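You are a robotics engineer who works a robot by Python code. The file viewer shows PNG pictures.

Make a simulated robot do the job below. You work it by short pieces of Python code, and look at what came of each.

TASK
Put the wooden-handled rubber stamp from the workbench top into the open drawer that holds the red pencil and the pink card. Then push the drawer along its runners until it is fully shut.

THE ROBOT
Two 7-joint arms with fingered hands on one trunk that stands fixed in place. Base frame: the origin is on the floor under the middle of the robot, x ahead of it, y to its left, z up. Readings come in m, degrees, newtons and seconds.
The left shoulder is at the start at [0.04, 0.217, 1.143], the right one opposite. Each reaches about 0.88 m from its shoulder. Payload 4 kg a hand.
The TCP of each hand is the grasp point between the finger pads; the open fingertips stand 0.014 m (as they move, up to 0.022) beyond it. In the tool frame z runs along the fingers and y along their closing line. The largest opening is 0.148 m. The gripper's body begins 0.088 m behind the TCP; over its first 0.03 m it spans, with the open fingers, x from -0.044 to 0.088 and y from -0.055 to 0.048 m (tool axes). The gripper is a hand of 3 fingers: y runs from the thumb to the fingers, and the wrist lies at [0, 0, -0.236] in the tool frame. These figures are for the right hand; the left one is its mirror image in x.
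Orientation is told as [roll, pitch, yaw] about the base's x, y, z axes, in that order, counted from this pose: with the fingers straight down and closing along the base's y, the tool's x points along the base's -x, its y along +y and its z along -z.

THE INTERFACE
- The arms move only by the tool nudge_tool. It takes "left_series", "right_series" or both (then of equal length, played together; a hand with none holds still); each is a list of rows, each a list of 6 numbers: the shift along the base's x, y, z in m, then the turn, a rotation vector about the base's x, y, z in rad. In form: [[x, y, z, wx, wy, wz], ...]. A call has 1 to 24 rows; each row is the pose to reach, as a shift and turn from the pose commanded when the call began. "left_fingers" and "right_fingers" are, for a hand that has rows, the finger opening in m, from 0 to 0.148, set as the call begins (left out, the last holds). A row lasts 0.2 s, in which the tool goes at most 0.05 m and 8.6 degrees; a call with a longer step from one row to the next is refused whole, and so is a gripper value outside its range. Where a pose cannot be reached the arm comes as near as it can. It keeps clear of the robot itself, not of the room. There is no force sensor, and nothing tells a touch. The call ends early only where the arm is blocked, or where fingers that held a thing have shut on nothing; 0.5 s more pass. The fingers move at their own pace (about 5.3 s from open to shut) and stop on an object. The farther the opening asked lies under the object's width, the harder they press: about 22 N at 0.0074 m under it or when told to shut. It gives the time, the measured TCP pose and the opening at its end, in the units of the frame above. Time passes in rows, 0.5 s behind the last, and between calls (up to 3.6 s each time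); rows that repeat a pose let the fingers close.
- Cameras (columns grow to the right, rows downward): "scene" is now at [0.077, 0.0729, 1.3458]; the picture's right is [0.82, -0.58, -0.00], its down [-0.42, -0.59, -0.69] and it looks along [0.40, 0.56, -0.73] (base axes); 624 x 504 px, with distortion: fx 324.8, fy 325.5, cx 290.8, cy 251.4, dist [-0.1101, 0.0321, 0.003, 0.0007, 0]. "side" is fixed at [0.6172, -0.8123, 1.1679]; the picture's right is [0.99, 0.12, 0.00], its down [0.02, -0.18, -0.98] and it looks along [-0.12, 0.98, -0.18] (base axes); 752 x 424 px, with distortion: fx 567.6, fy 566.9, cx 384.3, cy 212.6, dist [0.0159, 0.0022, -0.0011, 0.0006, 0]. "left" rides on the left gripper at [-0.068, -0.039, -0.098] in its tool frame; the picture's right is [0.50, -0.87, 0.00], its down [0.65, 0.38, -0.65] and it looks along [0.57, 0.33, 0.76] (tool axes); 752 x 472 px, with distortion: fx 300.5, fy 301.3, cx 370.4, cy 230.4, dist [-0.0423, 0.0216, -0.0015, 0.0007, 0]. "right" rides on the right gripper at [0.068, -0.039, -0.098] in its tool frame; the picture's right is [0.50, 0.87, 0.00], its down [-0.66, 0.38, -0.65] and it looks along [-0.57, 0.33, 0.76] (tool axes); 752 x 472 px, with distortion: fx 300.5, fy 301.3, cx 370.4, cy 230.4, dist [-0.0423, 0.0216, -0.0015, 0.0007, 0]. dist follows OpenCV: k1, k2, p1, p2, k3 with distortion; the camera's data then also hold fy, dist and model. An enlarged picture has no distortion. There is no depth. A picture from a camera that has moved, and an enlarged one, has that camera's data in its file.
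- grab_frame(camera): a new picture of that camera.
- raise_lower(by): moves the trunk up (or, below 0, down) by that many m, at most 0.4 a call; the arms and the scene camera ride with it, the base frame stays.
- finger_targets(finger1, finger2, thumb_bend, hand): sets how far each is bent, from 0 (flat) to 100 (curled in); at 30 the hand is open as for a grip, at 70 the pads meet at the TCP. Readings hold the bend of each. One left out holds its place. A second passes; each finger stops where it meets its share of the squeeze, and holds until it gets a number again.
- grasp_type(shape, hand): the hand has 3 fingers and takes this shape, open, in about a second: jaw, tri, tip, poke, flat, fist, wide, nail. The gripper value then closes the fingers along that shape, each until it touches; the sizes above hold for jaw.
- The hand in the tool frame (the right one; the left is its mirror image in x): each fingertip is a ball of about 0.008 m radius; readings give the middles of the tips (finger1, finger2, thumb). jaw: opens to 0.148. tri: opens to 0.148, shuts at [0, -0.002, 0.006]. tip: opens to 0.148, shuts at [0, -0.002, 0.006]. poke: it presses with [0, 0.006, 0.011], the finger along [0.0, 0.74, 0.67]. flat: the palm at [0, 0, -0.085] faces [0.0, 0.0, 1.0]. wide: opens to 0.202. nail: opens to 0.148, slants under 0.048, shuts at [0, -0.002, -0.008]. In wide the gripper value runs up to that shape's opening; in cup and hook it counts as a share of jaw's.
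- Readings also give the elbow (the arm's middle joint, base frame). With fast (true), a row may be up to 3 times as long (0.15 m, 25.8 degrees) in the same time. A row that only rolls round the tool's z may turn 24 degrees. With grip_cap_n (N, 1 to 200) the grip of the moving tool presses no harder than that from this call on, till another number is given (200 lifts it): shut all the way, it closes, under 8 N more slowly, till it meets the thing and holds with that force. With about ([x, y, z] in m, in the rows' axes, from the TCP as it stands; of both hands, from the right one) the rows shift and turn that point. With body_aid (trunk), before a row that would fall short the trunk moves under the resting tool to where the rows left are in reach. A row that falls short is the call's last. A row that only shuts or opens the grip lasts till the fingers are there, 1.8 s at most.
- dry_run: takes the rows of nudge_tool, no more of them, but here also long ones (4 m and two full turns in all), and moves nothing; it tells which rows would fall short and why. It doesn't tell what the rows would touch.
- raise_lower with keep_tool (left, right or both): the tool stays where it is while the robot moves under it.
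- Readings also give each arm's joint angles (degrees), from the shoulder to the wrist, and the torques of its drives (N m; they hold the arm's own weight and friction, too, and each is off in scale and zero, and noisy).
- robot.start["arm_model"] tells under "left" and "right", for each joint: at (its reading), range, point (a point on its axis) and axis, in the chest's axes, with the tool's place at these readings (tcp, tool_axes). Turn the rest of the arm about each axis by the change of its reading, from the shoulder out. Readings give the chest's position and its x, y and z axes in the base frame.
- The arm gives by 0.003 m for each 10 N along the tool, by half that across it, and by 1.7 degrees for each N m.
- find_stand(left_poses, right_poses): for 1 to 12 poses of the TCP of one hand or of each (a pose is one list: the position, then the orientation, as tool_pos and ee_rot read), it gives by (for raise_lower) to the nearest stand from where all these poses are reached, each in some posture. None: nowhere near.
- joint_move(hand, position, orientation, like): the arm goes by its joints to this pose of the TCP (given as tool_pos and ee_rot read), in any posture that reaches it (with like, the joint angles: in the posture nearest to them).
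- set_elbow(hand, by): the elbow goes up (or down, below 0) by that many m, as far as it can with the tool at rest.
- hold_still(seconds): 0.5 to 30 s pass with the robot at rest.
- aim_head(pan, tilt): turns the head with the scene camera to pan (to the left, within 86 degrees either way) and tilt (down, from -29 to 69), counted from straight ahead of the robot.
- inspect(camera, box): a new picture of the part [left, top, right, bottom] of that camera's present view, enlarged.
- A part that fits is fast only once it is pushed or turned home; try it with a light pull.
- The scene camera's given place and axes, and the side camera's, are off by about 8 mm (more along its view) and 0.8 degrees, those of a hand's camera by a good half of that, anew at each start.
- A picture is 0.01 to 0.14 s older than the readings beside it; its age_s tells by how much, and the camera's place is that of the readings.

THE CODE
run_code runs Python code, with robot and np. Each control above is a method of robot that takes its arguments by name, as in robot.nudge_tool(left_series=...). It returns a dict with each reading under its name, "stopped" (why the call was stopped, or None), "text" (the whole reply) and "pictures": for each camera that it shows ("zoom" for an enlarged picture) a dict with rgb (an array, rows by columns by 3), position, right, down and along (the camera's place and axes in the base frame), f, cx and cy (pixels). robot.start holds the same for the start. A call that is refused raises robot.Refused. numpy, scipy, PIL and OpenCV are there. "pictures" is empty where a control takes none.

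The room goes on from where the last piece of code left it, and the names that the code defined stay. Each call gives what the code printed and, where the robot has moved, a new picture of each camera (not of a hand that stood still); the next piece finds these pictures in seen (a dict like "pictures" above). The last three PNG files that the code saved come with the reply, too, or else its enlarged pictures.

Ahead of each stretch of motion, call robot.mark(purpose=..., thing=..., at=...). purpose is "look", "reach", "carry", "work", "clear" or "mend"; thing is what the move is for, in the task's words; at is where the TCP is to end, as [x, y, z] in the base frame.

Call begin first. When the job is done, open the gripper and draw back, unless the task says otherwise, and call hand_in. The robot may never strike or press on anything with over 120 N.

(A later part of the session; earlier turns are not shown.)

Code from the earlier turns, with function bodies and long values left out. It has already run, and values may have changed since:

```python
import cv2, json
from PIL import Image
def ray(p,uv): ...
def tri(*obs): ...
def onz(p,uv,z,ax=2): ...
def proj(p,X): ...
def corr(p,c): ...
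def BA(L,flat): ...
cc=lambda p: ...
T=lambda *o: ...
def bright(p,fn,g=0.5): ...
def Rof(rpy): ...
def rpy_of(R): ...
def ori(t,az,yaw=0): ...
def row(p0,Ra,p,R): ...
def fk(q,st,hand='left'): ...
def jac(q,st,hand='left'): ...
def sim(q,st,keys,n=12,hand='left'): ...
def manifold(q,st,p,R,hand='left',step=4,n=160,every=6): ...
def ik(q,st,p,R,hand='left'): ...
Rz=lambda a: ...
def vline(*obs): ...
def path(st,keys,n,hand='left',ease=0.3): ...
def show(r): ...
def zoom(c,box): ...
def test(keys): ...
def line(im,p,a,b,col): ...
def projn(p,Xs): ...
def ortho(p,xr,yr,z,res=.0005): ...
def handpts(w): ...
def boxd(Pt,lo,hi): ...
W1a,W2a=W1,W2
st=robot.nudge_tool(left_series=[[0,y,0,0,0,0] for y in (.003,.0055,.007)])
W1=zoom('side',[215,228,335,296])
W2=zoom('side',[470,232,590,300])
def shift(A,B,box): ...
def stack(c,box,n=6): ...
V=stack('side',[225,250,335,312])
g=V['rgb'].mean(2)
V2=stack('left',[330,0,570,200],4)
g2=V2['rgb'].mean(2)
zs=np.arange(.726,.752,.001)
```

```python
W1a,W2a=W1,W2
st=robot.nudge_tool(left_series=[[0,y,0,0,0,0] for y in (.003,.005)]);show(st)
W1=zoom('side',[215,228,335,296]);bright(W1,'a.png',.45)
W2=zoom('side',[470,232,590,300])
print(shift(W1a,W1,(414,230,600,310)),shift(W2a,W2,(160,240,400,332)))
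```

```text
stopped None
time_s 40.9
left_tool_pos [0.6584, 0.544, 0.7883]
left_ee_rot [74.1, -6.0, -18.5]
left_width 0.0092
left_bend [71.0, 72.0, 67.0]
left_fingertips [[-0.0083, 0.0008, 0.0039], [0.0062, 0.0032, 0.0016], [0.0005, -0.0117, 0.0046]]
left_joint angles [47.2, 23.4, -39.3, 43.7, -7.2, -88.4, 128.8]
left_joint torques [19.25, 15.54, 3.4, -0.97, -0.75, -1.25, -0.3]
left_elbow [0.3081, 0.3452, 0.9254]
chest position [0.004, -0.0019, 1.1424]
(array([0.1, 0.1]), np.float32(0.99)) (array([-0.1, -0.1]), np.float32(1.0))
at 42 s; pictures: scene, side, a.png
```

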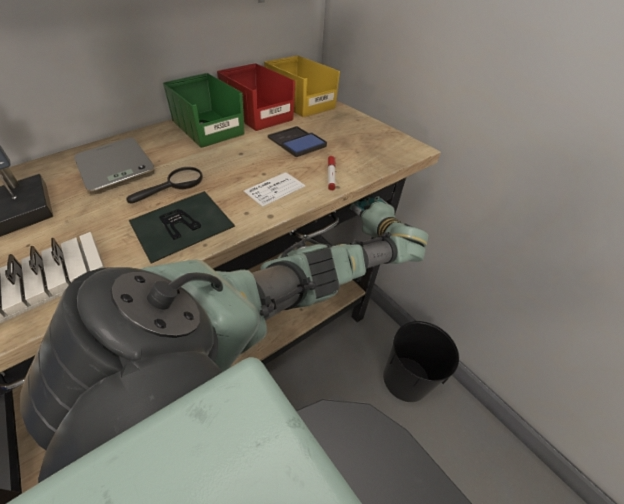

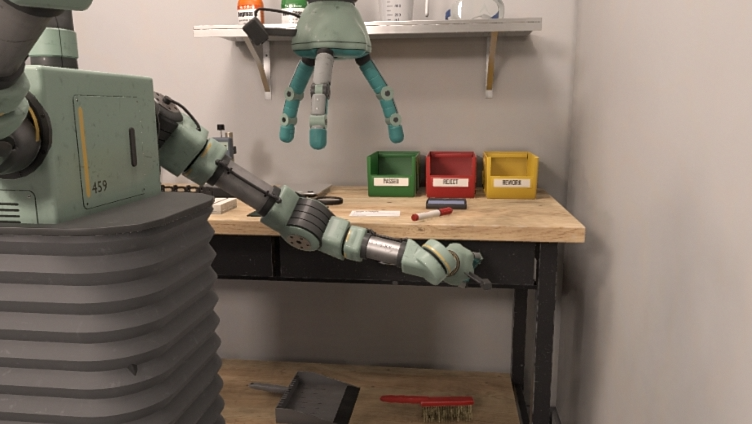

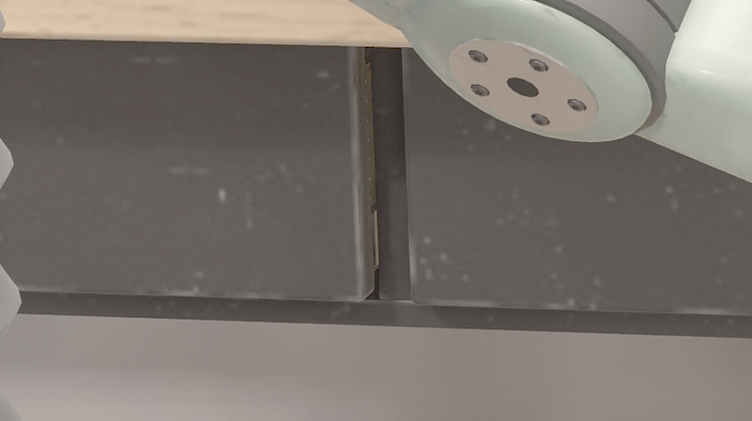

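```python
us=[.08,.22,.40,.58,.74,.87,.96,1]
ls=[[-.01*u,-.18*u,.035*u**3,0,0,0] for u in us]
txt=robot.dry_run(left_series=ls)['text'];print(txt)
if txt.startswith('every row'):
    robot.mark(purpose='clear',thing='drawer',at=[.648,.37,.823])
    st=robot.nudge_tool(left_series=ls,left_fingers=0.148);show(st)
    W1a,W2a=W1,W2
    W1=zoom('side',[215,228,335,296]);W2=zoom('side',[470,232,590,300])
    print(shift(W1a,W1,(414,260,500,310)),shift(W2a,W2,(260,240,400,332)))
    bright(W1,'a.png',.45);bright(zoom('side',[200,130,600,330]),'b.png',.7)
```

```text
every row is in reach
left fingertips at the last pose, as now bent (base frame): [[0.658, 0.372, 0.823], [0.645, 0.375, 0.825], [0.651, 0.371, 0.812]]
stopped None
time_s 46.7
left_tool_pos [0.6489, 0.3709, 0.8228]
left_ee_rot [74.0, -6.0, -18.2]
left_width 0.1477
left_bend [30.0, 30.0, 30.0]
left_fingertips [[-0.0713, 0.041, 0.0057], [0.0716, 0.0411, 0.0058], [0.0, -0.0815, 0.0049]]
left_joint angles [42.8, 8.3, -32.1, 60.2, -9.4, -115.1, 130.4]
left_joint torques [18.63, 1.66, 1.54, 3.6, -0.55, -0.52, -0.21]
left_elbow [0.3063, 0.2533, 0.8928]
chest position [0.005, -0.0008, 1.1437]
(array([6.8, 9.1]), np.float32(0.26)) (array([0.1, 0.2]), np.float32(0.93))
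at 47 s; pictures: scene, left, side, a.png, b.png
```

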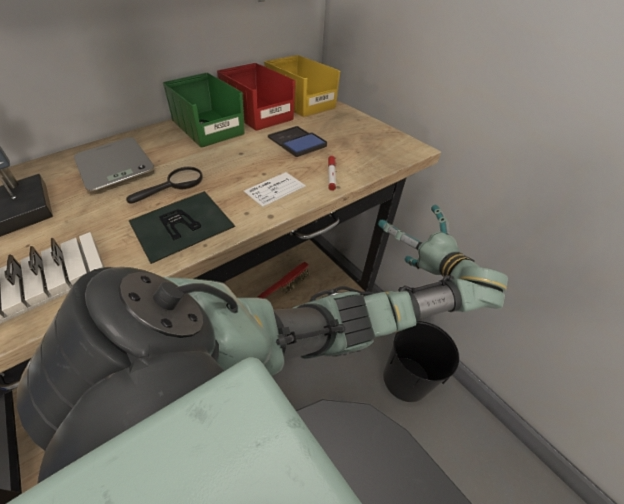

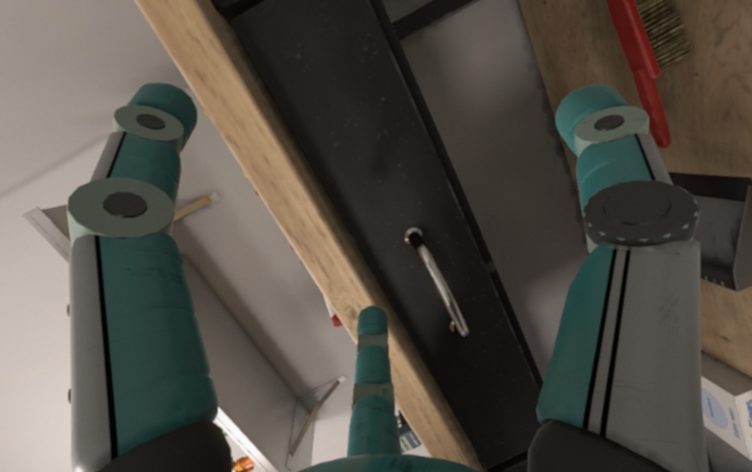

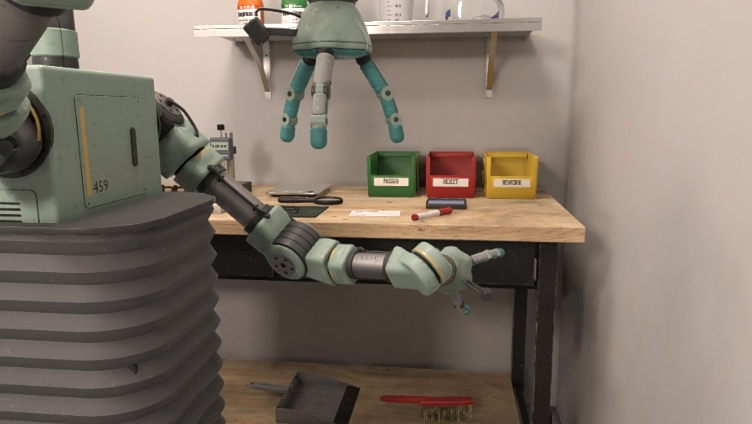

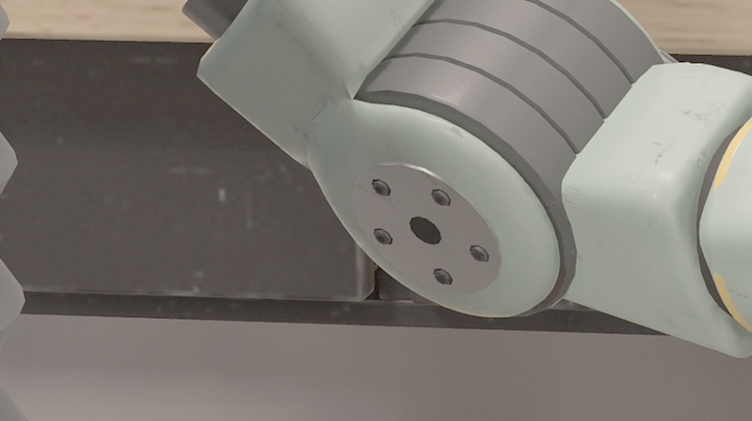

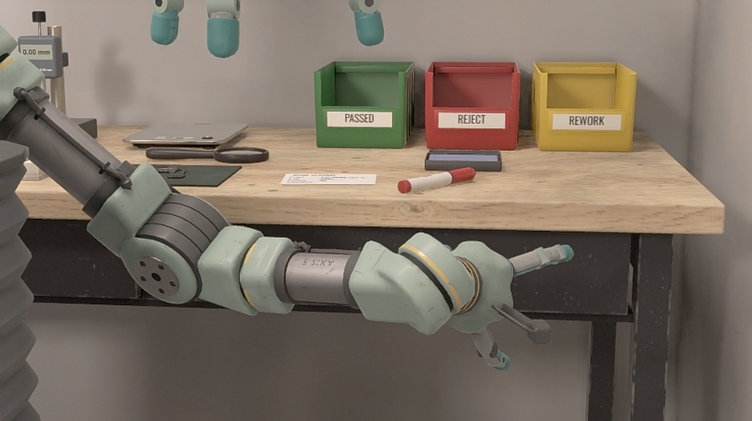

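Request:
hand_in()

```text
Handed in.
```

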